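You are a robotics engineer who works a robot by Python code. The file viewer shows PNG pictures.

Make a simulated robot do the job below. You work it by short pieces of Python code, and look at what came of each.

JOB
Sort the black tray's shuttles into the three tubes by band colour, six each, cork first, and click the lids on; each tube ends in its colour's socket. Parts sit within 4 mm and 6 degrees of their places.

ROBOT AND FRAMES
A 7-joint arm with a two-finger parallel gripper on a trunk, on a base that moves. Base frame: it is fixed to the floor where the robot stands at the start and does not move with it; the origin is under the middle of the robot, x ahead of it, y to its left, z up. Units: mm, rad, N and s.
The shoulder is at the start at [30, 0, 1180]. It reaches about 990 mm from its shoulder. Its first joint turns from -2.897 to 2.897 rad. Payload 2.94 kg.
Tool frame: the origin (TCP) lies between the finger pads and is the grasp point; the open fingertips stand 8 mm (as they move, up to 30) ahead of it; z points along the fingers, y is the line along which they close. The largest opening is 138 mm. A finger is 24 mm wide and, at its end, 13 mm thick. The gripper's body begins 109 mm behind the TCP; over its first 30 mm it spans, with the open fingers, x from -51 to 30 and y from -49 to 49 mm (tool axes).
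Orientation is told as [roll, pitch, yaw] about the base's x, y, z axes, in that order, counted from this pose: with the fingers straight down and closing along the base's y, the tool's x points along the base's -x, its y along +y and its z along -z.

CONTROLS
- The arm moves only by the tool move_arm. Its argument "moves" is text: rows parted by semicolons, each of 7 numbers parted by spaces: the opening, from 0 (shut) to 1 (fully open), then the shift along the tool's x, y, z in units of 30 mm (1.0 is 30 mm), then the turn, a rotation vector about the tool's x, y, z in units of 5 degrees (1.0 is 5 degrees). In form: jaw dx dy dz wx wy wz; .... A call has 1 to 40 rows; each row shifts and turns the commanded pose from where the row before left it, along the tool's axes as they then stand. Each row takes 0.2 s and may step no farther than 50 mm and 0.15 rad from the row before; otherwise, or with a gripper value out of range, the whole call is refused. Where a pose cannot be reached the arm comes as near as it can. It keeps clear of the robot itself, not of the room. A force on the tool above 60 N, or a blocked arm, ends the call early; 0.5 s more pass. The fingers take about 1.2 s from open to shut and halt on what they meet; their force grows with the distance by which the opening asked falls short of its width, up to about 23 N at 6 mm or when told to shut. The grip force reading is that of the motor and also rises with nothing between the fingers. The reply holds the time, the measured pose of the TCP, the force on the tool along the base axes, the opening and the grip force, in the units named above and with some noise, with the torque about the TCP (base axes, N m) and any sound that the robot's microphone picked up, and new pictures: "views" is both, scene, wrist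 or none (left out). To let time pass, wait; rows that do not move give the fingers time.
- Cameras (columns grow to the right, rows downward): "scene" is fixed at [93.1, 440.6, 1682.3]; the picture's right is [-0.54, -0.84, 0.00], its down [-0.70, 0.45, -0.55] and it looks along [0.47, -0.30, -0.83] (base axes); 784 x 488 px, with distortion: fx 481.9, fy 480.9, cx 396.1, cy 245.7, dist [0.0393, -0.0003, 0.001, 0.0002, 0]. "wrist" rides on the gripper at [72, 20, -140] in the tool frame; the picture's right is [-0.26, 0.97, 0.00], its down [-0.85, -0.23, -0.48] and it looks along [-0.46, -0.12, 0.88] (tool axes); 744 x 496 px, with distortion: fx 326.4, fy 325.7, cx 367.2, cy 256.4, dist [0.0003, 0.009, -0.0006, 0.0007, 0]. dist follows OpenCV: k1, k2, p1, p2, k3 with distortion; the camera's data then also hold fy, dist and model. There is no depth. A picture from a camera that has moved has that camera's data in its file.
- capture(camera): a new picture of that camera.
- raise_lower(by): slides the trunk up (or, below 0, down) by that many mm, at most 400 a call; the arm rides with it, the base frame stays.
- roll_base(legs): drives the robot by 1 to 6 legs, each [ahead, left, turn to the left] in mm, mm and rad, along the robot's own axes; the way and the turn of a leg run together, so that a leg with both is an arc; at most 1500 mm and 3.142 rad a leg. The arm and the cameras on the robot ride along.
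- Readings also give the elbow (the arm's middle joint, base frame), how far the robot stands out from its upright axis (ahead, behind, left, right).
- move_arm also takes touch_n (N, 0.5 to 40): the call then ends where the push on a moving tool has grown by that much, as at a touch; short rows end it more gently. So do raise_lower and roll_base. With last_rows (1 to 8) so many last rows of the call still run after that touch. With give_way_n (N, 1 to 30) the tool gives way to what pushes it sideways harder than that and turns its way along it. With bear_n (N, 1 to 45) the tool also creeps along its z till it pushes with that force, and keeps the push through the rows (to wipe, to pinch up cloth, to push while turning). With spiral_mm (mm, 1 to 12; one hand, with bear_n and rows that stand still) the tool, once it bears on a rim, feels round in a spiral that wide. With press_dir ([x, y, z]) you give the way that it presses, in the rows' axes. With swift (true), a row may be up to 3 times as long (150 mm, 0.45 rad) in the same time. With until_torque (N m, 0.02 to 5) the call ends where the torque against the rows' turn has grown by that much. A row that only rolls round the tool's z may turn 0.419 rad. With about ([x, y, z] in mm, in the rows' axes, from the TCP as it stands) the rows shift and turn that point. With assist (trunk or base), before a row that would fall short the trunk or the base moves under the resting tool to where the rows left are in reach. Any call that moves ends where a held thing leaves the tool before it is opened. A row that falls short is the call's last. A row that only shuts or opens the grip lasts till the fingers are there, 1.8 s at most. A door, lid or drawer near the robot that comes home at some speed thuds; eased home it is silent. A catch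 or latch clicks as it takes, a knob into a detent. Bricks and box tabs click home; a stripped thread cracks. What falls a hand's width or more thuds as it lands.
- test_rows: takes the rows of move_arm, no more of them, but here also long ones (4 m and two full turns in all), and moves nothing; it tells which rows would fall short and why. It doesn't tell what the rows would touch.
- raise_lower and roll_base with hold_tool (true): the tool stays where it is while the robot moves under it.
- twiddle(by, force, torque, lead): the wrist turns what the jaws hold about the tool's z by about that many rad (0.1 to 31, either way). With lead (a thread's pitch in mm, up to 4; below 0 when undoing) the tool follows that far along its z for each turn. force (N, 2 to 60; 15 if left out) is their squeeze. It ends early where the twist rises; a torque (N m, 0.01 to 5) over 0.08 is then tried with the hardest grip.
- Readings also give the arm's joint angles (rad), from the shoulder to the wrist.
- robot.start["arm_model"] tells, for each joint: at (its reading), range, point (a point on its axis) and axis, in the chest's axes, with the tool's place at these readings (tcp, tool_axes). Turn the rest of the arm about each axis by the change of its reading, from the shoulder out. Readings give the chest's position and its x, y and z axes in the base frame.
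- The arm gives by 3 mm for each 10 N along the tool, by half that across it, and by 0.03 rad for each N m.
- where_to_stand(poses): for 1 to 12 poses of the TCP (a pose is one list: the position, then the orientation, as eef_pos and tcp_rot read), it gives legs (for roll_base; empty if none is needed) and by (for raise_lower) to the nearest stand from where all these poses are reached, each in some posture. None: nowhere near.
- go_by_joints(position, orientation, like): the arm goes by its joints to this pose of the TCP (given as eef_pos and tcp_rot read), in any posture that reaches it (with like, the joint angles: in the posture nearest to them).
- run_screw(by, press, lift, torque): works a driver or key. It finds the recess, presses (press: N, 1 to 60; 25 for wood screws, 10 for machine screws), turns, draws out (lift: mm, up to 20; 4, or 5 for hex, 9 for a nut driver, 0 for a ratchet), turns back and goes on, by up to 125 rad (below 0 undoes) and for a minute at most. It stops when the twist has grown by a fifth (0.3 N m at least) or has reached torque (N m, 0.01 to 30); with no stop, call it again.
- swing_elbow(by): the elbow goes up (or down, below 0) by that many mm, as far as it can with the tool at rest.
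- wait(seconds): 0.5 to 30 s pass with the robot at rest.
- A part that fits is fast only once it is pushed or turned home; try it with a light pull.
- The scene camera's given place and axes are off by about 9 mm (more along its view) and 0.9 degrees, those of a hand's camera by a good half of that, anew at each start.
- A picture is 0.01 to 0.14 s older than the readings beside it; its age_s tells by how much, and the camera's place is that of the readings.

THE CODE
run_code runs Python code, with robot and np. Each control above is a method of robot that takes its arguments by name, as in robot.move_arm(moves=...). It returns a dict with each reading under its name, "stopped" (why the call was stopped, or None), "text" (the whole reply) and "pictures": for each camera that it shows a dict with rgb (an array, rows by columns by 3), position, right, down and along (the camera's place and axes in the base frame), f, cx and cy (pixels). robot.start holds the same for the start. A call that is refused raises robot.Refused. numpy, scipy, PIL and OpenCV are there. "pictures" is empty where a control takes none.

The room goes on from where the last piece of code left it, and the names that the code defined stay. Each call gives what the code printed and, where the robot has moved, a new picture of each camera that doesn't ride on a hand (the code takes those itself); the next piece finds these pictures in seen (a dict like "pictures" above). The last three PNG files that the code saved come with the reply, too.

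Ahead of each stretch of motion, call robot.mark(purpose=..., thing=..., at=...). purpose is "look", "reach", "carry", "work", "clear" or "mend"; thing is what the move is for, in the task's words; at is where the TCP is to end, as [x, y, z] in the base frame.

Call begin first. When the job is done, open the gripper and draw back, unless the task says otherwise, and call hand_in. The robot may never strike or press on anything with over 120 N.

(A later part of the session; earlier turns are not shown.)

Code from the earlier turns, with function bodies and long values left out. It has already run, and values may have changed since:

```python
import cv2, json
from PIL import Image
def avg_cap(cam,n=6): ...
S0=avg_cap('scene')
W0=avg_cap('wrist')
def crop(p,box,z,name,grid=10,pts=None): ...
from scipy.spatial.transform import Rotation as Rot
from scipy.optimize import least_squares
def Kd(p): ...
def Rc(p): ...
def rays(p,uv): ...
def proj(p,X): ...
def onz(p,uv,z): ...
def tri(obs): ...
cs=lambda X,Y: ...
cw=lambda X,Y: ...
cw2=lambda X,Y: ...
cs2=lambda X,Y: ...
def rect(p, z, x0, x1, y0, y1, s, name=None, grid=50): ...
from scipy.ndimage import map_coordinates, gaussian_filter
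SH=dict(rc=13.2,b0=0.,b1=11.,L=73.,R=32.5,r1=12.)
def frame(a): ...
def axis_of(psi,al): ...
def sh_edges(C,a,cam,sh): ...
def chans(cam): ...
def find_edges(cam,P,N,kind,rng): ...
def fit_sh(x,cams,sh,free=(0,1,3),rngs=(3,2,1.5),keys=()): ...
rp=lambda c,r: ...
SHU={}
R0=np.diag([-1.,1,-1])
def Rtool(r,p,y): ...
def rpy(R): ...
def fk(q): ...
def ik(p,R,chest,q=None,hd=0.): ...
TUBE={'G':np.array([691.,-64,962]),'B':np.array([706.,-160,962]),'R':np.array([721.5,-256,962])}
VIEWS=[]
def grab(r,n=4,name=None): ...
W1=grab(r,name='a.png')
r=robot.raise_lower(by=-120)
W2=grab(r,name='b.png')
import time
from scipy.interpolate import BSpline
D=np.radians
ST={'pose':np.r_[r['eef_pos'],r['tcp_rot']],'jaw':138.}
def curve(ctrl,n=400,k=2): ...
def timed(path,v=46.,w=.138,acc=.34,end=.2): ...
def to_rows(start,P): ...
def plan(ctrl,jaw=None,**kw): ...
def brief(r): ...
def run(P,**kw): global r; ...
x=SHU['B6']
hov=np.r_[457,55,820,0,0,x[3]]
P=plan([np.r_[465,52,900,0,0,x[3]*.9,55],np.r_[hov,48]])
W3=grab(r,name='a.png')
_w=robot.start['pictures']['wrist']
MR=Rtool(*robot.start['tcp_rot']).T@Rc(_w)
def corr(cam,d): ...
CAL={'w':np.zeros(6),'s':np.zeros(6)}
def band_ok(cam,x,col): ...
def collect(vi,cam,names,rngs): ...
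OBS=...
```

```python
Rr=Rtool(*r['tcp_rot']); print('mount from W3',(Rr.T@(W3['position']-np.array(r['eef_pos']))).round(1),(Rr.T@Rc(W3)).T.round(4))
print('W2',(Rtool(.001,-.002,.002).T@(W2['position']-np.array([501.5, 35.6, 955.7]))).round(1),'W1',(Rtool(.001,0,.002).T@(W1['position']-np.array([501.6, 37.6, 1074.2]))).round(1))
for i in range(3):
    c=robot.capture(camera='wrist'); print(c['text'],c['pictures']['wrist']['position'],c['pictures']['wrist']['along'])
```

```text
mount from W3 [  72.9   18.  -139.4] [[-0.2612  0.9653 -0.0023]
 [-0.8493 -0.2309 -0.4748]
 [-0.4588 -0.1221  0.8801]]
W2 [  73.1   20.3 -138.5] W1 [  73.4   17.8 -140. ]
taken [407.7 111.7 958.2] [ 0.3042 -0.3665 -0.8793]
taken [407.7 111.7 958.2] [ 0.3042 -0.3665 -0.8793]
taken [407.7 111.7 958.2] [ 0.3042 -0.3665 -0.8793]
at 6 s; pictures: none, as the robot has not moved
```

```python
MP=np.array([73.35,18.6,-139.3])
_M=[Rtool(*a).T@Rc(v) for a,v in zip([(.001,0,0),(.001,0,.002),(.001,-.002,.002),r['tcp_rot']],VIEWS)]
MR=Rot.from_matrix(np.array(_M)).mean().as_matrix(); print(MR.T.round(4))
TCAM={k:W0[k] for k in('f','fy','cx','cy','dist')}; TCAM.update(position=MP,right=MR[:,0],down=MR[:,1],along=MR[:,2])
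FING=[(137.9,-1,1,(223.8,265.0)),(137.9,-1,-1,(243.0,301.2)),(137.9,1,1,(496.5,197.5)),(137.9,1,-1,(499.8,241.5)),
      (48.4,-1,1,(311.2,227.8)),(48.4,-1,-1,(324.8,263.0)),(48.4,1,1,(398.3,205.0))]
def rim_pts(c,rad,n=36):
    t=np.arange(n)*2*np.pi/n; N=np.c_[np.cos(t),np.sin(t),0*t]; return c+rad*N,N
def ridge(cam,c,rad,rng):
    P,N=rim_pts(c,rad); uv=proj(cam,P); tg=np.roll(uv,-1,0)-np.roll(uv,1,0); n=np.c_[-tg[:,1],tg[:,0]]; n/=np.linalg.norm(n,axis=1)[:,None]
    g=chans(cam)[2]; ts=np.arange(-rng,rng+.01,.1); out=uv.copy(); w=np.zeros(len(uv)); H,W=g.shape
    for i in range(len(uv)):
        q=uv[i]+ts[:,None]*n[i]
        if q.min()<2 or q[:,0].max()>W-3 or q[:,1].max()>H-3: continue
        x0,y0=np.maximum(q.min(0).astype(int)-4,0); x1,y1=q.max(0).astype(int)+6
        pr=map_coordinates(g[y0:y1,x0:x1],[q[:,1]-y0,q[:,0]-x0],order=3,mode='nearest'); j=pr.argmax()
        if 0<j<len(ts)-1 and pr[j]-max(pr[0],pr[-1])>10: out[i]=q[j]; w[i]=1
    return out,n,w
def fit_rim(cam,c,rad=34.,rngs=(3,2,1.5),freer=False):
    c=np.array(c,float)
    for rng in rngs:
        q,n,w=ridge(cam,c,rad,rng)
        o=least_squares(lambda z:((proj(cam,rim_pts(np.r_[z[:2],c[2]],z[2] if freer else rad)[0])-q)*n).sum(1)*w,np.r_[c[:2],rad],loss='soft_l1',f_scale=.3)
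        c[:2]=o.x[:2]; rad=o.x[2] if freer else rad
    return c,rad,np.sqrt((o.fun**2).sum()/max(w.sum(),1)),(q,n,w)
ROBS=[]
for vi,ks in((-1,'GBR'),(0,'GBR'),(1,'GB')):
    for k in ks:
        c,rad,e,ob=fit_rim(S0 if vi<0 else VIEWS[vi],TUBE[k],freer=True); print(vi,k,c.round(1),round(rad,1),round(e,2),ob[2].sum()); ROBS.append((vi,k,*ob))
from scipy.sparse import lil_matrix
def bundle(verbose=True):
    global SH,RIMR,ZC,ALPHA,TIPZ,DV
    names=sorted({o[1] for o in OBS}); nv=len(VIEWS); sk=['rc','b0','b1','L','R','r1']
    z0=np.r_[CAL['w'],CAL['s'],[SH[k] for k in sk],736,D(15),34,962,8,28,11.7,np.concatenate([TUBE[k][:2] for k in 'GBR']),np.zeros(6*nv),np.concatenate([SHU[k][[0,1,3]] for k in names])]
    iv=31; isx=iv+6*nv
    def res(z,parts=False):
        sh=dict(zip(sk,z[12:18])); zc,al,rr,rz,t1,t2,hw=z[18:25]
        cams=[corr(corr(v,z[iv+6*i:iv+6*i+6]),z[:6]) for i,v in enumerate(VIEWS)]+[corr(S0,z[6:12])]
        R=[]
        for vi,k,q,n,w in OBS:
            j=isx+3*names.index(k); P,_,_=sh_edges(np.r_[z[j:j+2],zc],axis_of(z[j+2],al),cams[vi],sh); R.append(((proj(cams[vi],P)-q)*n).sum(1)*w*.5)
        for vi,k,q,n,w in ROBS:
            j=25+2*'GBR'.index(k); R.append(((proj(cams[vi],rim_pts(np.r_[z[j:j+2],rz],rr)[0])-q)*n).sum(1)*w*.5)
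        tc=corr(TCAM,z[:6])
        R.append(np.concatenate([(proj(tc,[sx*hw,sy*o/2,t1 if o>100 else t2])[0]-uv)*.2 for o,sy,sx,uv in FING]))
        R.append(np.r_[z[:3]/4,z[3:6]/.008,z[6:9]/9,z[9:12]/.016,(t1-8)/1.,(z[iv:isx].reshape(-1,6)/[.5,.5,.5,.0015,.0015,.0015]).ravel()]*.2)
        return R if parts else np.concatenate(R)
    Rs=res(z0,True); Sp=lil_matrix((sum(map(len,Rs)),len(z0)),dtype=int); i=0
    for b,rb in enumerate(Rs):
        sl=slice(i,i+len(rb)); i+=len(rb); Sp[sl,:31]=1
        if b<len(OBS)+len(ROBS):
            o=(OBS+ROBS)[b]
            if o[0]>=0: Sp[sl,iv+6*o[0]:iv+6*o[0]+6]=1
            if b<len(OBS): j=isx+3*names.index(o[1]); Sp[sl,j:j+3]=1
        elif b==len(Rs)-1:
            for m in range(6*nv): Sp[i-6*nv+m,iv+m]=1
    from scipy.optimize._numdiff import approx_derivative,group_columns
    gr=group_columns(Sp.tocsc())
    jac=lambda z:approx_derivative(res,z,method='2-point',abs_step=1e-5,sparsity=(Sp.tocsr(),gr)).toarray()
    o=least_squares(res,z0,jac=jac,loss='soft_l1',f_scale=.25,x_scale='jac',max_nfev=14); z=o.x
    sd=np.sqrt(np.diag(np.linalg.inv(o.jac.T@o.jac)))*.2
    CAL['w']=z[:6];CAL['s']=z[6:12]; SH=dict(zip(sk,map(float,z[12:18]))); ZC,ALPHA,RIMR=z[18:21]; TIPZ=z[22:25]; DV=z[iv:isx].reshape(-1,6)
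    for k in 'GBR': j=25+2*'GBR'.index(k); TUBE[k]=np.r_[z[j:j+2],z[21]]
    for k in names: j=isx+3*names.index(k); SHU[k]=np.r_[z[j:j+2],ZC,z[j+2],ALPHA]
    np.set_printoptions(suppress=True,linewidth=160)
    print('rms',np.sqrt(np.mean(o.fun**2))); print('wrist',z[:3].round(1),np.degrees(z[3:6]).round(2),'sd',sd[:3].round(1),np.degrees(sd[3:6]).round(2)); print('scene',z[6:9].round(1),np.degrees(z[9:12]).round(2))
    print({k:round(v,1) for k,v in SH.items()},'zc',ZC.round(1),sd[18].round(1),'al',np.degrees(ALPHA).round(1),'rim',z[20:22].round(1),sd[21].round(1),'tips',TIPZ.round(1),sd[22:25].round(1))
    print('fing',(res(z,True)[-2]/.2).round(1)); print(np.c_[DV[:,:3],np.degrees(DV[:,3:])].round(2)); print({k:v.round(1) for k,v in TUBE.items()})
    for k in names: print(k,SHU[k][:2].round(1),np.degrees(SHU[k][3]).round(1),end='; ')
t=time.time(); bundle(); print(time.time()-t)
```

```text
[[-0.2625  0.9649  0.001 ]
 [-0.8489 -0.2305 -0.4757]
 [-0.4588 -0.1257  0.8796]]
-1 G [692.7 -66.6 962. ] 34.5 0.12 35.0
-1 B [ 707.4 -162.2  962. ] 34.4 0.16 35.0
-1 R [ 721.9 -258.3  962. ] 34.8 0.15 33.0
0 G [691.6 -64.  962. ] 34.3 0.13 36.0
0 B [ 706.6 -160.   962. ] 34.3 0.1 36.0
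0 R [ 721.8 -256.3  962. ] 34.4 0.11 35.0
1 G [692.2 -65.  962. ] 34.4 0.11 36.0
1 B [ 707.3 -161.5  962. ] 34.4 0.09 36.0
rms 0.14743762454498807
wrist [ 1.3 -0.2  0.7] [-0.07  0.1   0.17] sd [1.6 1.8 3.1] [0.11 0.11 0.18]
scene [-0.5  0.   2.3] [-0.02  0.01 -0.06]
{'rc': 12.9, 'b0': 0.8, 'b1': 11.6, 'L': 72.9, 'R': 32.3, 'r1': 11.4} zc 735.4 3.6 al 13.3 rim [ 34.2 963.9] 3.3 tips [ 4.3 24.6 11.6] [3.6 4.1 0.4]
fing [ 5.5  0.1  6.1 -0.1 10.9 -2.3 10.8 -1.7  7.1 -0.2  6.9  0.4  7.3  0.1]
[[-0.55  0.05 -0.   -0.04  0.05  0.05]
 [-0.52  0.13  0.2  -0.07 -0.02  0.07]
 [-0.63  0.68  0.03 -0.19  0.   -0.02]
 [ 1.79  0.14  1.71  0.    0.02  0.1 ]]
{'G': array([690.9, -63.6, 963.9]), 'B': array([ 705.3, -159.1,  963.9]), 'R': array([ 719.7, -254.6,  963.9])}
B1 [718.2 204.5] -41.3; B2 [637.3 199.1] -64.1; B3 [498.3 492.6] -65.3; B4 [538.7 172.2] -48.2; B5 [444.  302.9] 99.8; B6 [458.4  55.7] -35.9; G1 [697.3 520.4] -75.4; G2 [693.2 408.3] -51.4; G3 [745.7 108.3] -57.6; G4 [605.9 275.6] -17.3; G5 [641.8  78.1] -29.3; G6 [550.   65.5] -34.6; R1 [712.2 306.3] -54.4; R2 [594.3 507.1] -59.7; R3 [599.8 395. ] -44.2; R4 [539.7 285.1] -70.8; R5 [401.7 415.1] 57.0; R6 [449.  155.9] -41.8; 10.69694709777832
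at 6 s; pictures: none, as the robot has not moved
```

```python
def fingfit():
    def res(z):
        tc=corr(TCAM,z[:6]); t1,t2,hw,ex=z[6:]
        return np.r_[np.concatenate([(proj(tc,[sx*hw,sy*(o/2+ex),t1 if o>100 else t2])[0]-uv)/.7 for o,sy,sx,uv in FING]),z[:3]/4,(z[3:6]-CAL['w'][3:])/.002,(t1-8)/1,ex/1]
    o=least_squares(res,np.r_[np.zeros(6),8,28,11.7,0]); print(o.x[:3].round(1),(MR@o.x[:3]).round(1),np.degrees(o.x[3:6]).round(2),o.x[6:].round(1),o.fun.round(1))
fingfit()
def rob(x,c=.25): return np.sign(x)*c*np.sqrt(2*(np.sqrt(1+(x/c)**2)-1))
def bundle(pos_sd=.5,rot_sd=.0015):
    global SH,RIMR,ZC,ALPHA,TIPZ,DV
    names=sorted({o[1] for o in OBS}); nv=len(VIEWS); sk=['rc','b0','b1','L','R','r1']
    z0=np.r_[CAL['w'],CAL['s'],[SH[k] for k in sk],736,D(15),34,962,8,28,11.7,np.concatenate([TUBE[k][:2] for k in 'GBR']),np.zeros(6*nv),np.concatenate([SHU[k][[0,1,3]] for k in names])]
    iv=31; isx=iv+6*nv
    def res(z,parts=False):
        sh=dict(zip(sk,z[12:18])); zc,al,rr,rz,t1,t2,hw=z[18:25]
        cams=[corr(corr(v,z[iv+6*i:iv+6*i+6]),z[:6]) for i,v in enumerate(VIEWS)]+[corr(S0,z[6:12])]
        R=[]
        for vi,k,q,n,w in OBS:
            j=isx+3*names.index(k); P,_,_=sh_edges(np.r_[z[j:j+2],zc],axis_of(z[j+2],al),cams[vi],sh); R.append(rob(((proj(cams[vi],P)-q)*n).sum(1)*w*.5))
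        for vi,k,q,n,w in ROBS:
            j=25+2*'GBR'.index(k); R.append(rob(((proj(cams[vi],rim_pts(np.r_[z[j:j+2],rz],rr)[0])-q)*n).sum(1)*w*.5))
        tc=corr(TCAM,z[:6])
        R.append(np.concatenate([(proj(tc,[sx*hw,sy*o/2,t1 if o>100 else t2])[0]-uv)*.3 for o,sy,sx,uv in FING]))
        R.append(np.r_[z[:3]/4,z[3:6]/.008,z[6:9]/9,z[9:12]/.016,(t1-8)/1.,(z[iv:isx].reshape(-1,6)/([pos_sd]*3+[rot_sd]*3)).ravel()]*.3)
        return R if parts else np.concatenate(R)
    Rs=res(z0,True); Sp=lil_matrix((sum(map(len,Rs)),len(z0)),dtype=int); i=0
    for b,rb in enumerate(Rs):
        sl=slice(i,i+len(rb)); i+=len(rb); Sp[sl,:31]=1
        if b<len(OBS)+len(ROBS):
            o=(OBS+ROBS)[b]
            if o[0]>=0: Sp[sl,iv+6*o[0]:iv+6*o[0]+6]=1
            if b<len(OBS): j=isx+3*names.index(o[1]); Sp[sl,j:j+3]=1
        elif b==len(Rs)-1:
            for m in range(6*nv): Sp[i-6*nv+m,iv+m]=1
    from scipy.optimize._numdiff import approx_derivative,group_columns
    gr=group_columns(Sp.tocsc()); z=z0
    for it in range(10):
        J=approx_derivative(res,z,method='2-point',abs_step=1e-5,sparsity=(Sp.tocsr(),gr)).toarray(); f=res(z)
        dz=np.linalg.lstsq(J,-f,rcond=None)[0]; z=z+dz
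        if np.abs(dz).max()<.03: break
    sd=np.sqrt(np.diag(np.linalg.inv(J.T@J)))*.3
    CAL['w']=z[:6];CAL['s']=z[6:12]; SH=dict(zip(sk,map(float,z[12:18]))); ZC,ALPHA,RIMR=z[18:21]; TIPZ=z[22:25]; DV=z[iv:isx].reshape(-1,6)
    for k in 'GBR': j=25+2*'GBR'.index(k); TUBE[k]=np.r_[z[j:j+2],z[21]]
    for k in names: j=isx+3*names.index(k); SHU[k]=np.r_[z[j:j+2],ZC,z[j+2],ALPHA]
    print('it',it,'rms',np.sqrt(np.mean(f**2))); print('wrist',z[:3].round(1),np.degrees(z[3:6]).round(2),'sd',sd[:3].round(1),np.degrees(sd[3:6]).round(2)); print('scene',z[6:9].round(1),np.degrees(z[9:12]).round(2))
    print({k:round(v,1) for k,v in SH.items()},'zc',ZC.round(1),sd[18].round(1),'al',np.degrees(ALPHA).round(1),'rim',z[20:22].round(1),sd[21].round(1),'tips',TIPZ.round(1),sd[22:25].round(1))
    print('fing',(res(z,True)[-2]/.3).round(1)); print(np.c_[DV[:,:3],np.degrees(DV[:,3:])].round(2)); print({k:v.round(1) for k,v in TUBE.items()})
    for k in names: print(k,SHU[k][:2].round(1),np.degrees(SHU[k][3]).round(1),end='; ')
bundle()
```

```text
[ 5.3 -2.3 -0.5] [0.8 5.7 0.7] [-0.07  0.12  0.09] [ 8.  30.  11.8  0.8] [-0.4  0.7  0.7 -0.  -0.4 -0.5  0.4 -0.3  0.1 -0.2  0.1 -0.1 -0.2  0.4  1.3 -0.6 -0.1  0.   0.2 -0.7 -0.   0.8]
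it 3 rms 0.10662539276747544
wrist [ 4.7 -2.8  1.1] [-0.3  0.3  0. ] sd [0.4 0.6 1. ] [0.11 0.1  0.13]
scene [-2.9  1.4  4.1] [-0.08 -0.02 -0.27]
{'rc': 12.8, 'b0': 0.8, 'b1': 11.5, 'L': 72.5, 'R': 32.1, 'r1': 11.3} zc 736.6 1.5 al 13.5 rim [ 34.1 964.3] 1.3 tips [ 7.8 28.9 11.7] [1.  1.3 0.2]
fing [-0.4  0.1  0.4 -0.3 -0.  -0.2  0.3  0.   0.7 -0.2  0.7  0.1 -0.8  0.8]
[[ 0.28  0.04  0.29 -0.01  0.03  0.  ]
 [-0.13 -0.13 -0.14  0.03 -0.08  0.01]
 [-0.61  0.58 -0.32 -0.11  0.01 -0.03]
 [ 0.17 -0.67  0.07  0.09  0.    0.02]]
{'G': array([689.3, -57.5, 964.3]), 'B': array([ 704.2, -152.5,  964.3]), 'R': array([ 719. , -247.7,  964.3])}
B1 [715.6 209.2] -41.2; B2 [635.2 203.6] -64.0; B3 [495.9 495.3] -65.2; B4 [537.2 176.3] -48.0; B5 [442.5 306.2] 100.0; B6 [457.9  60.1] -35.6; G1 [693.5 523.7] -75.2; G2 [689.9 412. ] -51.2; G3 [743.7 113.7] -57.5; G4 [603.7 279.7] -17.0; G5 [640.2  83.2] -29.1; G6 [548.9  70.3] -34.3; R1 [709.2 310.5] -54.3; R2 [591.3 510. ] -59.5; R3 [597.  398.4] -44.0; R4 [537.6 288.7] -70.6; R5 [400.  417.8] 57.2; R6 [448.  159.6] -41.5;
at 6 s; pictures: none, as the robot has not moved
```

```python
def WC(v): return corr(v,CAL['w'])
SC=corr(S0,CAL['s'])
def foot(x,op,s=0.5,th=13):
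    a=np.array([np.cos(x[3]),np.sin(x[3])]); b=np.array([-a[1],a[0]]); c=x[:2]+a*s
    return [np.array([c+a*i*12+b*sg*(op/2+j) for i,j in((-1,0),(1,0),(1,th),(-1,th))]) for sg in(-1,1)]
def draw(im,poly,x1,y1,s,col=(255,0,255)):
    cv2.polylines(im,[np.c_[(y1-poly[:,1])*s,(x1-poly[:,0])*s].round().astype(np.int32)],True,col,1)
ims=[]
for cam in (corr(WC(W3),DV[3]),corr(WC(W2),DV[2]),SC):
    im=rect(cam,724,390,490,-50,210,4,grid=20)
    for k in('B6','R6'):
        for f in foot(SHU[k],40): draw(im,f,490,210,4)
    ims.append(im)
Image.fromarray(np.clip(np.vstack(ims)*1.6,0,255).astype(np.uint8)).save('a.png')
im=rect(SC,724,330,860,-60,580,2.2)
for k in SHU:
    for f in foot(SHU[k],42): draw(im,f,860,580,2.2)
Image.fromarray(np.clip(im*1.2,0,255).astype(np.uint8)).save('b.png')
```

```text
at 6 s; pictures: a.png, b.png
```

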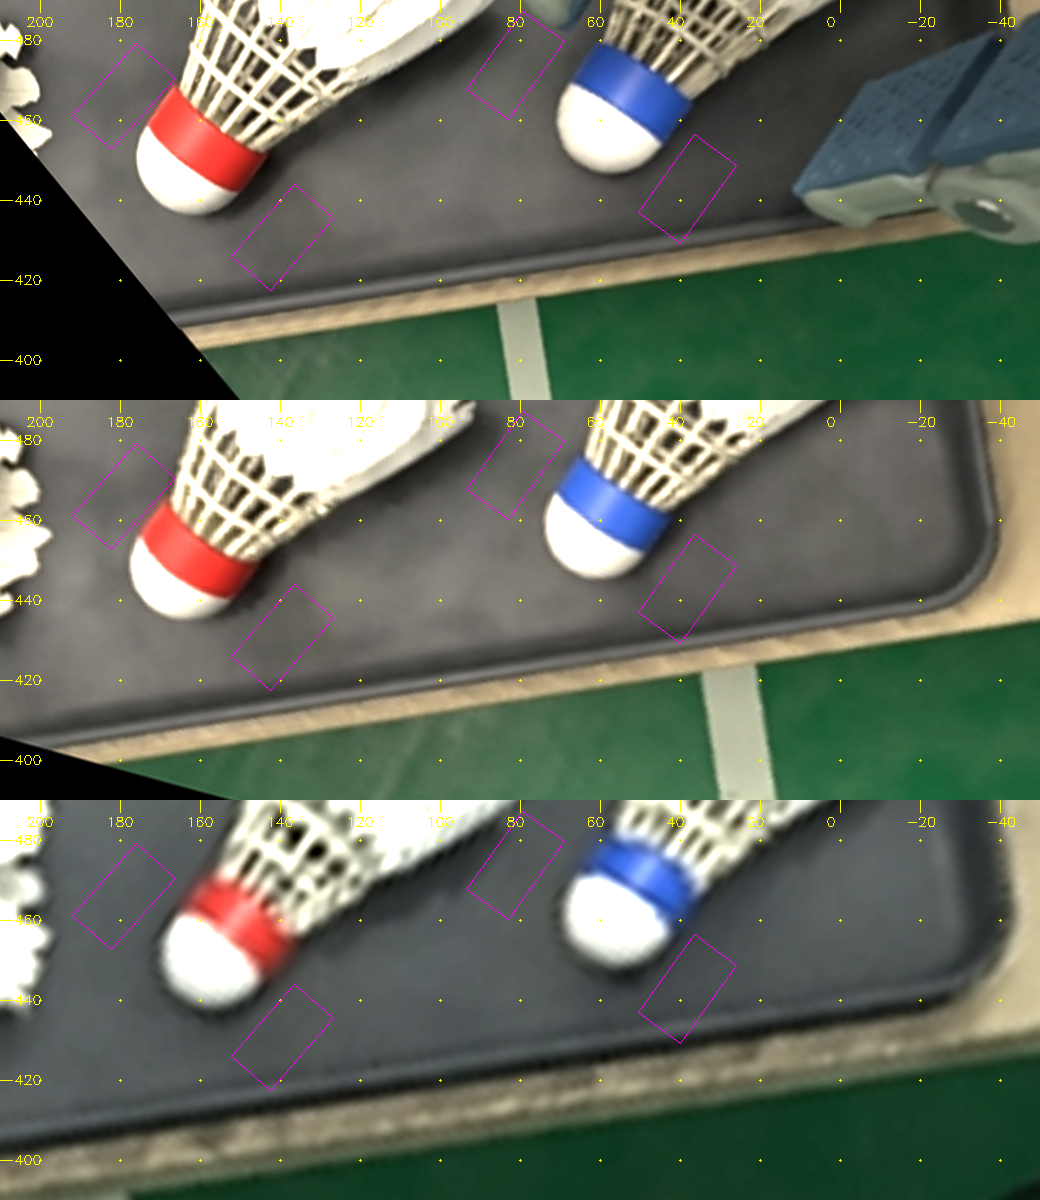

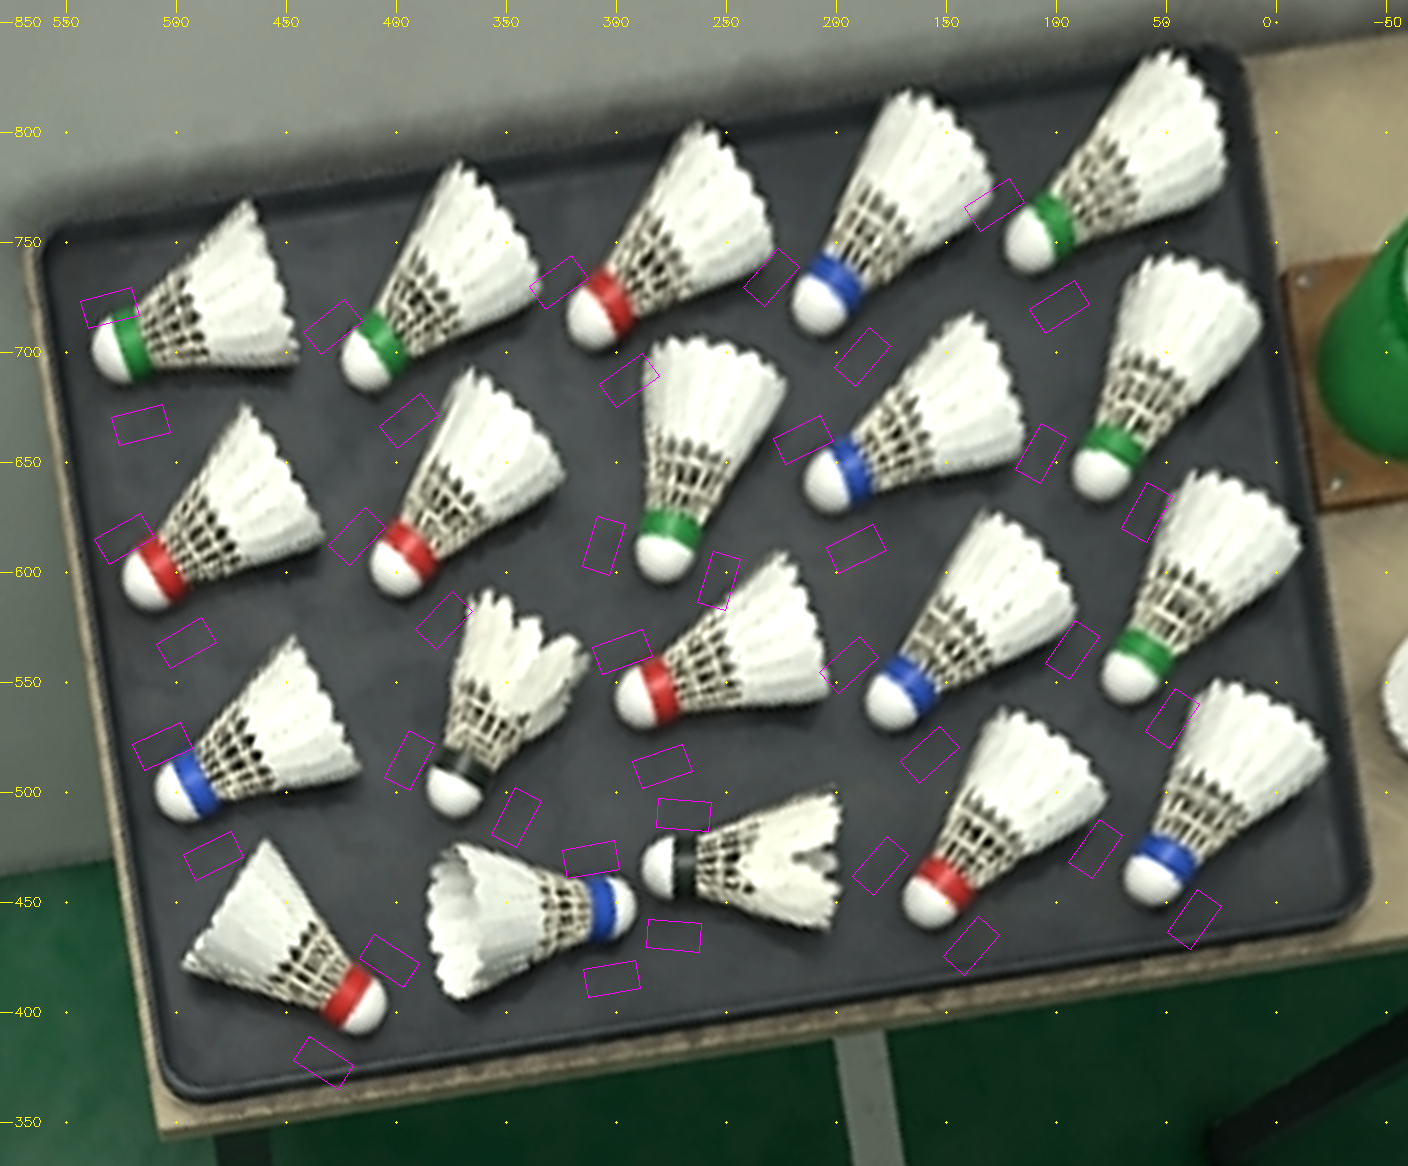

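```python
def gpose(k,depth=9.,s=.7,lat=0.,lean=0.,roll=0.):
    x=SHU[k]; R=Rtool(roll,lean,x[3]); a=axis_of(x[3],x[4])
    p=x[:3]+a*s+R[:,1]*lat-R[:,2]*(30-depth)
    return np.r_[p,roll,lean,x[3]]
up=lambda g,h:np.r_[g[:2],g[2]+h,g[3:6]]
g=gpose('B6',depth=6.8,s=1.2,lat=1.2); print(g)
robot.mark(purpose='reach',thing='blue shuttle',at=g[:3].tolist())
run(plan([np.r_[up(g,40),37],np.r_[up(g,9),37]],v=25))
run(plan([np.r_[g,37]],v=5),touch_n=4)
W4=grab(r,name='a.png')
def infit(w,x,free=(0,1,2,3,4),rngs=(6,4,2,2)):
    return fit_sh(x,[WC(w)],SH,free=free,rngs=rngs)
x,_,e,ob=infit(W4,SHU['B6'],free=(0,1,3)); print(x[:3].round(1),np.degrees(x[3:]).round(1),e)
crop(W4,(270,170,470,370),5,'b.png',pts=proj(WC(W4),sh_edges(SHU['B6'][:3],axis_of(*SHU['B6'][3:]),WC(W4),SH)[0]))
```

```text
[459.51959099  60.36024779 760.07787247   0.           0.          -0.62121645]
t 7.6 pos [458.8, 60.9, 769.0] rot [ -0.1   0.1 -35.4] F [0.8, 0.9, -1.1] w 37.9 ff 0.1 q [0.326, 0.518, 0.005, 2.258, -0.012, 0.367, 0.309] stop None
   >> joints allow a turn about the tool's z of: [3.665, -4.363]
   err [-0.7  0.5 -0.1] [-0.11  0.06  0.18] rows 5
t 8.8 pos [458.1, 61.6, 760.9] rot [ -0.1   0.1 -35.4] F [0.0, -0.1, 0.0] w 37.9 ff 0.0 q [0.326, 0.545, 0.005, 2.255, -0.012, 0.342, 0.307] stop None
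   >> joints allow a turn about the tool's z of: [3.665, -4.363]
   err [-1.4  1.2  0.8] [-0.11  0.06  0.18] rows 5
[457.8  59.8 736.6] [-35.4  13.5] 0.2435947354158129
at 9 s; pictures: scene, a.png, b.png
```

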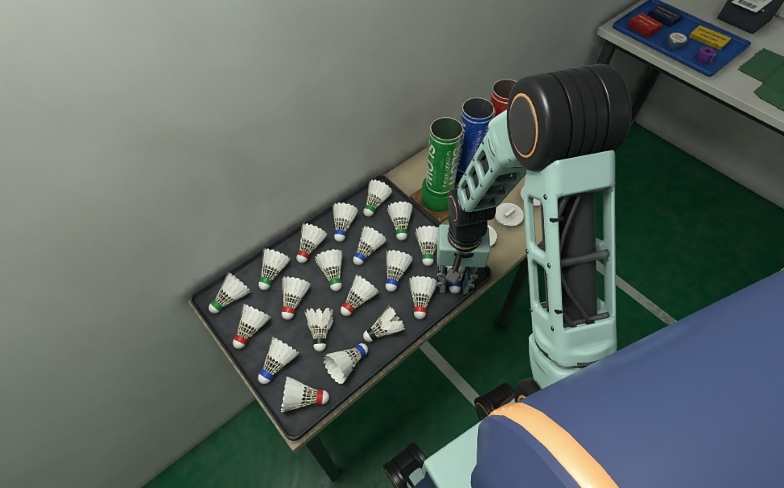

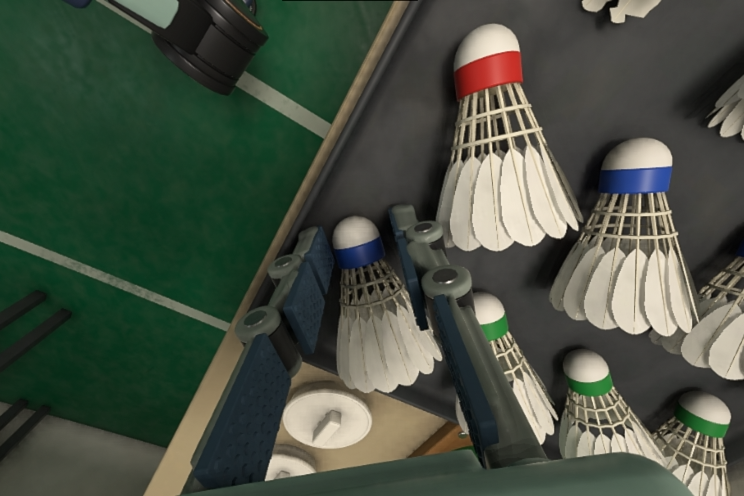

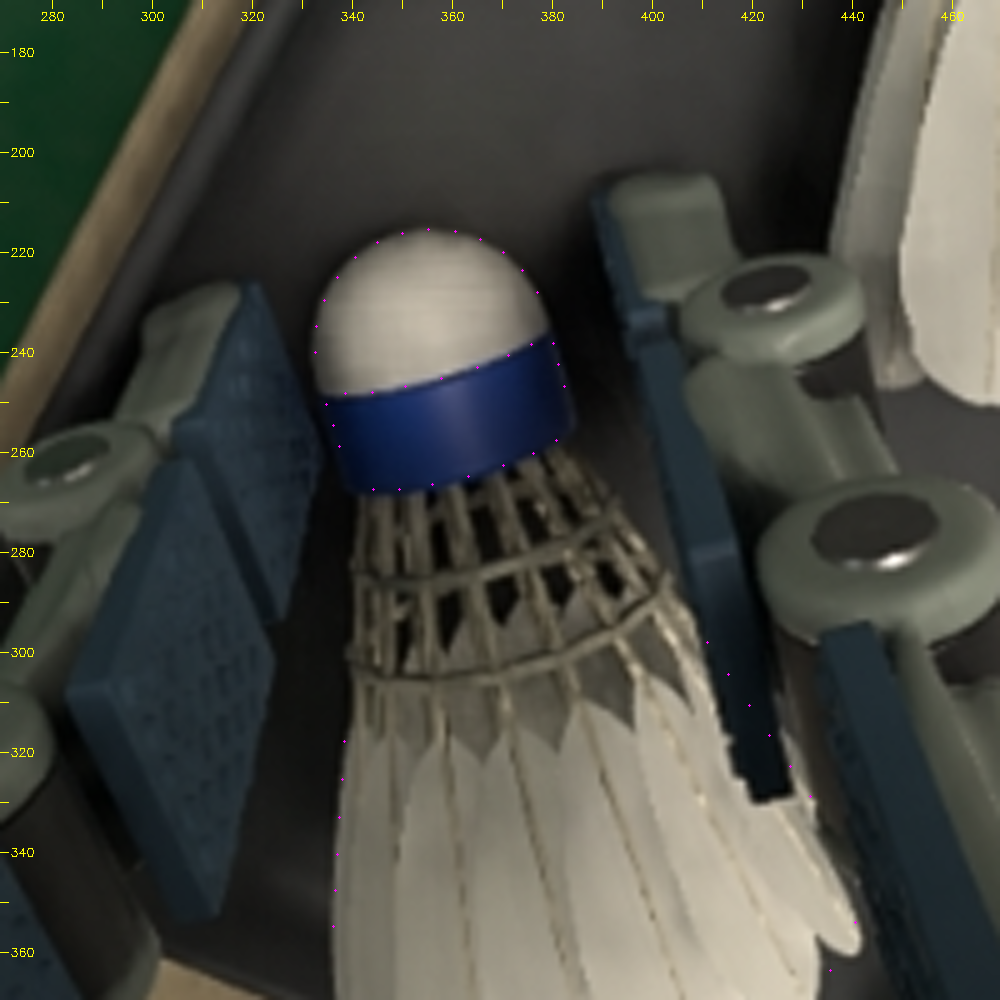

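```python
WN=np.array([np.cos(D(8.8)),np.sin(D(8.8)),0]); WD=828.
def hand_pts(op,held=None):
    tz=30 if op<50 else 30-22*((op-26)/112)**2; P=[]
    for sg in(-1,1):
        for xx in(-12,12):
            for yy,zz in((0,0),(13,0),(15,-20),(24,-35),(0,-35),(0,-75),(34,-75)): P.append([xx*(1 if zz>-30 else 1.35),sg*(op/2+yy),tz+zz])
    for zz in(-109,-140,-190):
        for xx in(-51,-10,32):
            for yy in(-52,0,52): P.append([xx,yy,zz])
    for zz in(-220,-272,-320):
        for t in np.arange(8)*np.pi/4: P.append([50*np.cos(t),50*np.sin(t),zz])
    for xx in(55,100):
        for yy in(-8,48):
            for zz in(-125,-175): P.append([xx,yy,zz])
    P=np.array(P,float)
    if held is not None:
        C,a=held; u,v=frame(a); t=np.arange(10)*np.pi/5; ring=np.outer(np.cos(t),u)+np.outer(np.sin(t),v)
        P=np.vstack([P,C-13*a,C+13*ring,C+40*a+22*ring,C+73*a+33*ring])
    return P
def clearance(P,held=None):
    out={'wall':1e9,'tube':1e9,'z':1e9}; Q=np.vstack([np.r_[ST['pose'],ST['jaw']],P]); Q=np.vstack([Q,(Q[1:]+Q[:-1])/2])
    for q in Q:
        X=hand_pts(q[6],held)@Rtool(*q[3:6]).T+q[:3]
        out['wall']=min(out['wall'],(WD-X@WN).min()); out['z']=min(out['z'],X[:,2].min())
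        for t in TUBE.values():
            dr=np.linalg.norm(X[:,:2]-t[:2],axis=1)-35; dz=X[:,2]-t[2]
            out['tube']=min(out['tube'],np.where((dr>0)&(dz>0),np.hypot(dr,dz),np.maximum(dr,dz)).min())
    return {k:round(float(v),1) for k,v in out.items()}
def held_of(k,g):
    R=Rtool(*g[3:6]); x=SHU[k]; C=R.T@(x[:3]-g[:3]); C[1]=0; return C,R.T@axis_of(x[3],D(14.3))
AZ={'G':D(-22),'B':D(-29),'R':D(-35)}
def rpose(col,held,h=18.,yaw=None):
    C,a=held; pitch=-np.arctan2(-a[0],-a[2]); yaw=AZ[col] if yaw is None else yaw
    R=Rtool(0,pitch,yaw); return np.r_[TUBE[col]+[0,0,h]-R@C,0,pitch,yaw]
def carry_ctrl(g,e):
    u=np.array([np.cos(e[5]),np.sin(e[5]),0])
    mix=lambda f,fy:np.r_[g[3:5]+(e[3:5]-g[3:5])*f,g[5]+(e[5]-g[5])*fy]
    pre=e[:3]-u*95+[0,0,35]
    m=g[:3]*.6+pre*.4; m[2]=960
    return [up(g,70),np.r_[m,mix(.35,.75)],np.r_[pre,mix(.85,1)],np.r_[e[:3]+[0,0,26]-u*8,e[3:6]],e]
ST['pose']=np.r_[458.6,61.2,760.6,g[3:6]]
held=held_of('B6',ST['pose']); e=rpose('B',held,h=19); print(held,e, Rtool(*e[3:6])@held[1])
robot.mark(purpose='reach',thing='blue shuttle',at=ST['pose'][:3].tolist())
run([np.r_[ST['pose'],18]])
P=plan(carry_ctrl(ST['pose'],e)); print(len(P),clearance(P,held)); print(robot.test_rows(moves=to_rows(ST['pose'],P))['text'])
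W5=avg_cap('wrist',3); crop(W5,(270,170,470,400),4,'a.png')
```

```text
(array([-0.06947848,  0.        , 24.00134828]), array([-0.96901573,  0.        , -0.24699901])) [ 683.80955577 -141.24240645  989.17997327    0.           -1.32121424   -0.50614548] [-0.  0.  1.]
t 10.0 pos [458.1, 61.6, 761.0] rot [ -0.1   0.1 -35.8] F [0.2, 0.7, 0.0] w 26.2 ff 22.1 q [0.326, 0.545, 0.003, 2.255, -0.009, 0.342, 0.311] stop None
   >> mean force: [-0.04, 0.01, -0.08]
   >> joints allow a turn about the tool's z of: [3.665, -4.363]
   err [-0.5  0.4  0.4] [-0.11  0.06 -0.16] rows 1
15 {'wall': 123.8, 'tube': 5.8, 'z': 724.2}
every row is in reach
at 10 s; pictures: scene, a.png
```

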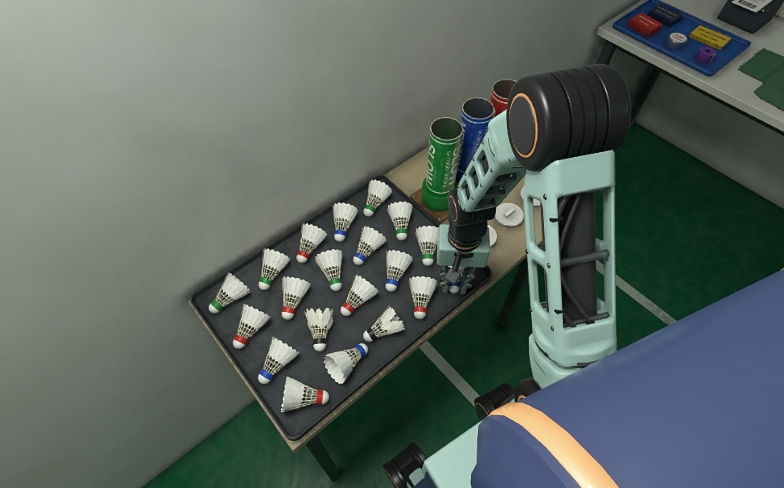

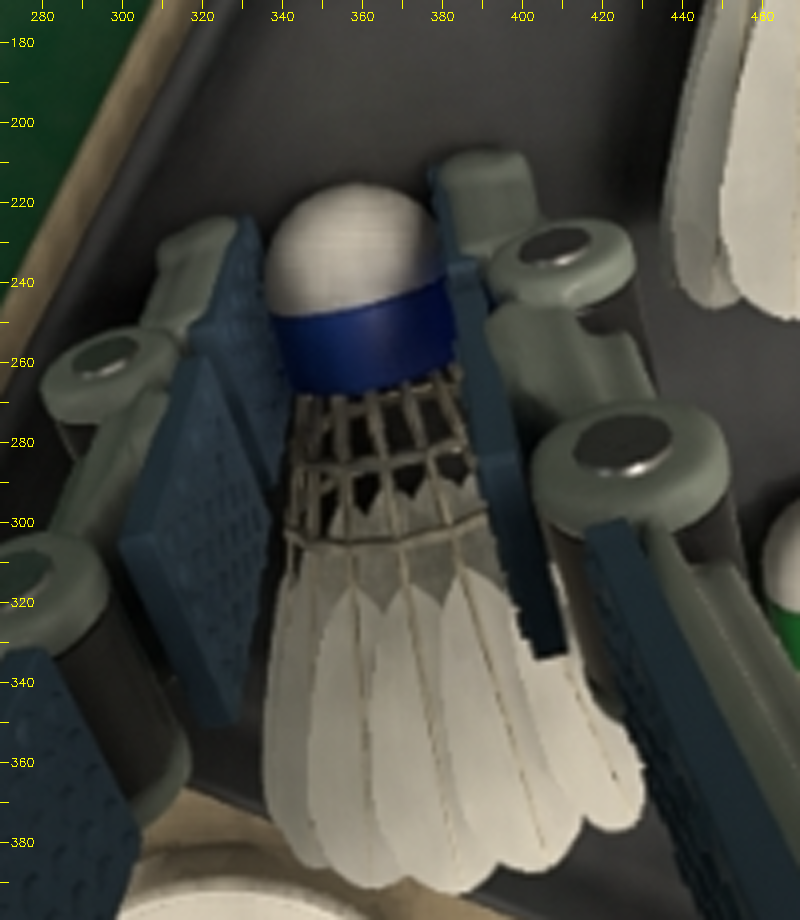

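```python
robot.mark(purpose='carry',thing='blue shuttle to the blue tube',at=e[:3].tolist())
run(P)
W6=avg_cap('wrist',3); Image.fromarray(W6['rgb']).save('a.png')
def tool_of(w):
    R=Rc(w)@MR.T; return w['position']-R@MP,R
def held_fit(w,held):
    p,R=tool_of(w); C=p+R@held[0]; a=R@held[1]
    cam=WC(w); 
    # fit in the tool frame, laid flat
    R2=R0; cam2=dict(cam); M=R2@R.T; cam2['position']=M@(cam['position']-p)
    for k in('right','down','along'): cam2[k]=M@cam[k]
    a2=R2@held[1]; x=np.r_[R2@held[0],np.arctan2(a2[1],a2[0]),np.arcsin(a2[2])]
    x,_,e,ob=fit_sh(x,[cam2],SH,free=(0,1,2,3,4),rngs=(4,3,2,2))
    return R2.T@x[:3],R2.T@axis_of(*x[3:]),e,x,cam2
C,a,er,x,cam2=held_fit(W6,held); print(C.round(1),np.degrees(x[3:]).round(1),er)
s=robot.capture(camera='scene')['pictures']['scene']; crop(s,(400,30,600,230),5,'b.png')
```

```text
t 14.3 pos [684.7, -141.3, 986.6] rot [  0.  -75.7 -28.8] F [0.0, -0.4, -0.2] w 26.2 ff 22.3 q [-0.244, 0.75, -0.899, 2.175, -0.159, -0.92, 0.646] stop None
   >> joints allow a turn about the tool's z of: [5.236, -5.236]
   err [ 0.9 -0.1 -2.6] [0.   0.01 0.24] rows 15
[-1.5  0.4 25.8] [-0.1 16.2] 0.30097914879046844
at 14 s; pictures: scene, a.png, b.png
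```

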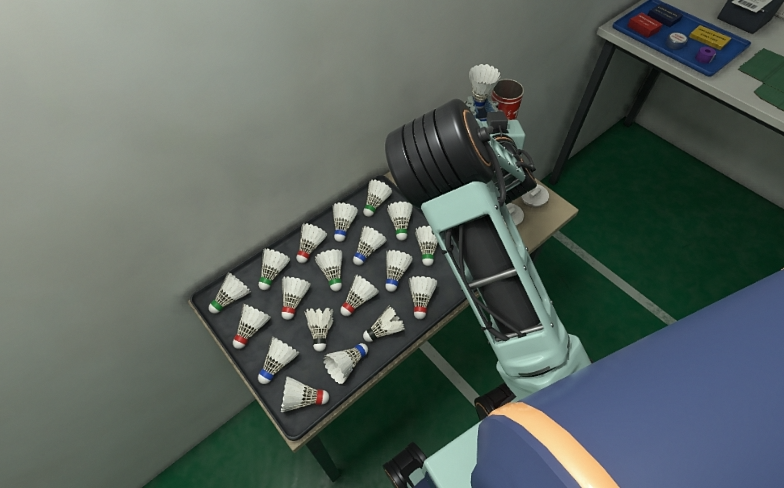

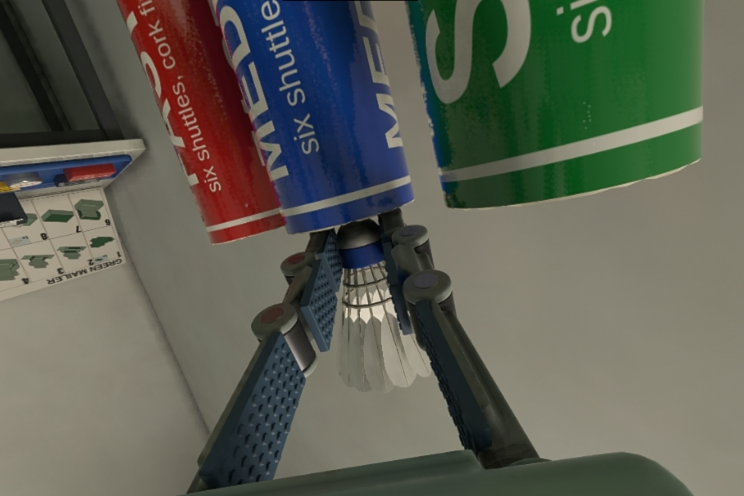

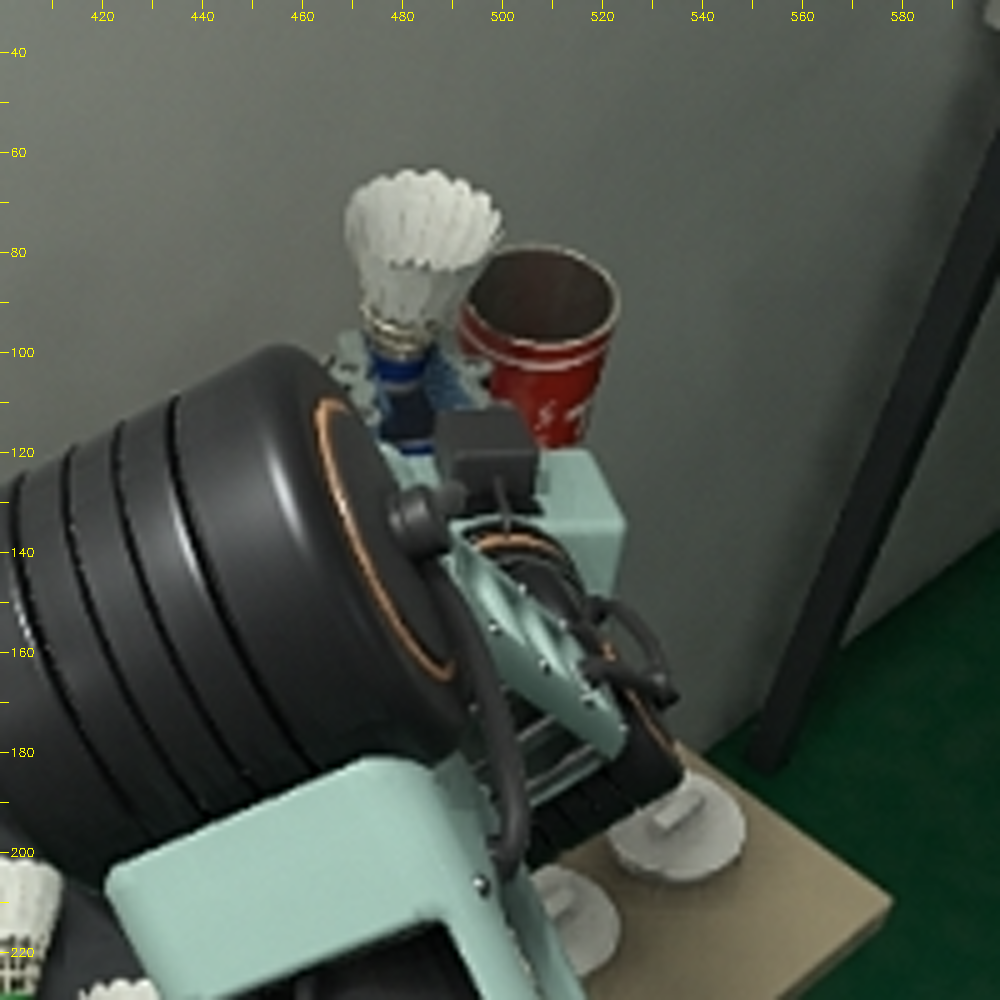

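```python
cam=WC(W6); pts=np.vstack([proj(cam,rim_pts(TUBE[k],35,90)[0]) for k in 'GBR'])
p,R=tool_of(W6); print(p.round(1),'cork',(p+R@held[0]).round(1),(p+R@C).round(1),TUBE['B'].round(1))
crop(W6,(180,130,560,400),4,'a.png',pts=pts)
```

```text
[ 683.3 -141.5  987.3] cork [ 703.7 -152.8  981.5] [ 705.7 -153.4  982.4] [ 704.2 -152.5  964.3]
at 14 s; pictures: a.png
```

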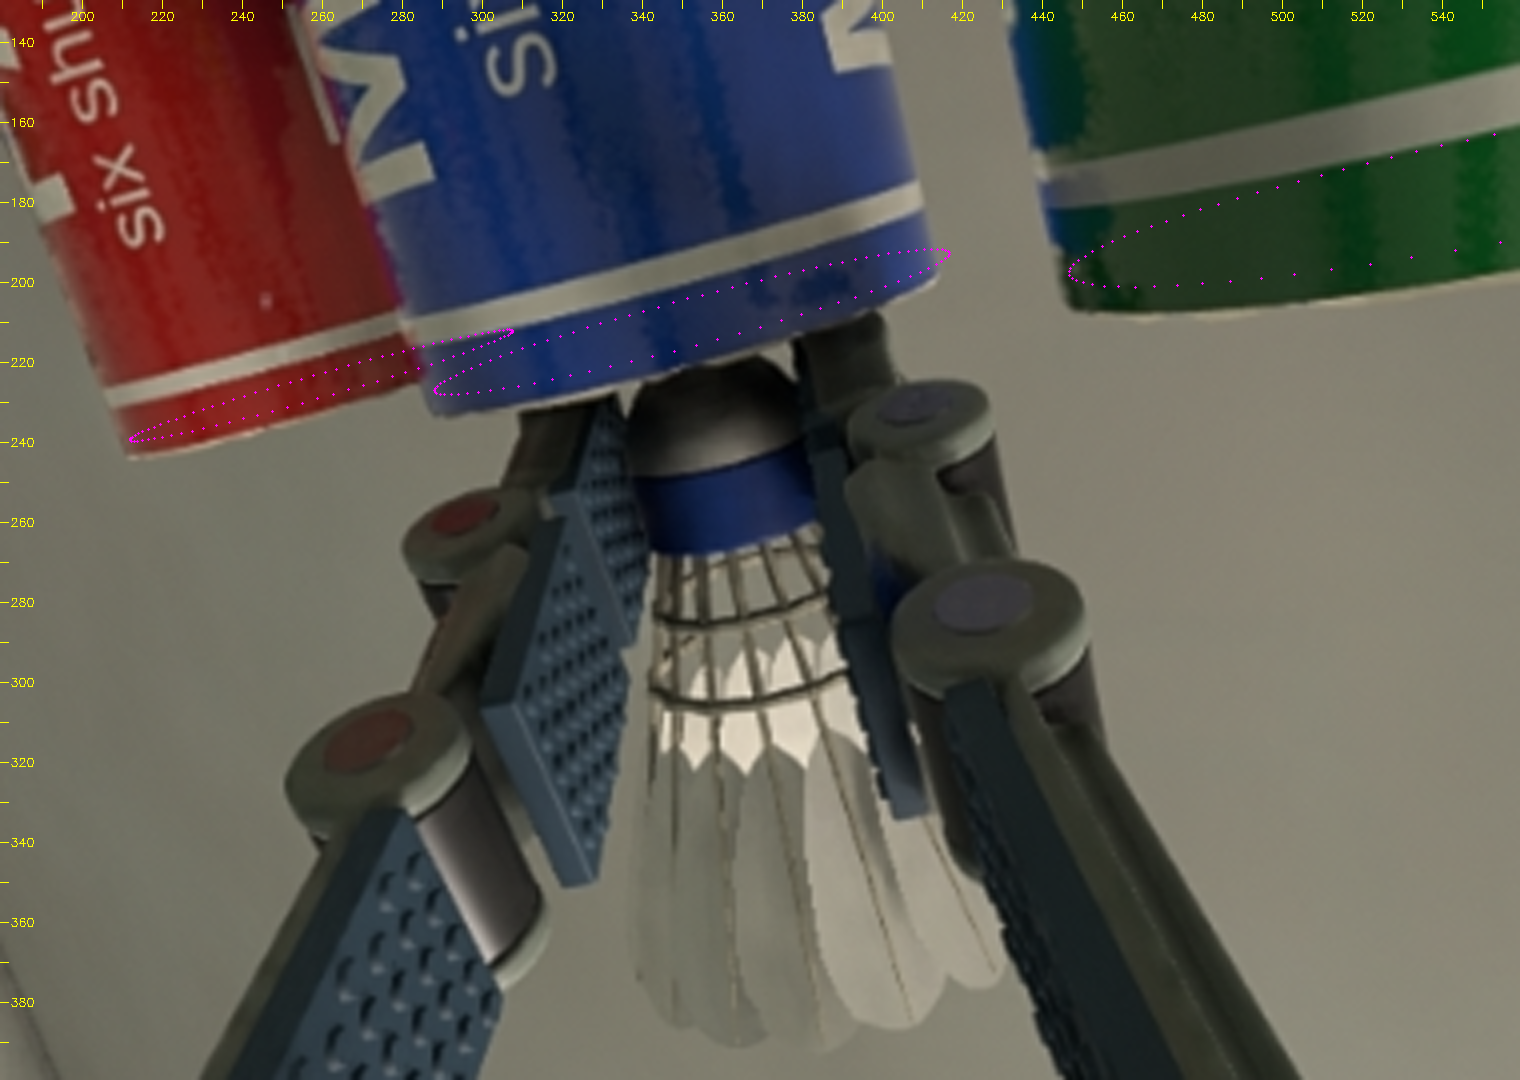

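```python
robot.mark(purpose='clear',thing='blue shuttle',at=up(e,2)[:3].tolist())
run([np.r_[up(e,2),80],np.r_[up(e,2),80],np.r_[up(e,2),80]])
W7=avg_cap('wrist',2); Image.fromarray(W7['rgb']).save('a.png')
s=robot.capture(camera='scene')['pictures']['scene']; crop(s,(400,30,600,230),5,'b.png')
```

```text
t 15.2 pos [684.0, -140.8, 989.1] rot [  0.1 -75.7 -29. ] F [1.0, 0.4, -0.2] w 79.6 ff 0.1 q [-0.248, 0.742, -0.901, 2.175, -0.162, -0.911, 0.644] stop None
   >> mean force: [-0.19, 0.46, -0.18]
   >> joints allow a turn about the tool's z of: [5.236, -5.236]
   err [ 0.2  0.4 -2.1] [ 0.11  0.01 -0.05] rows 3
at 15 s; pictures: scene, a.png, b.png
```

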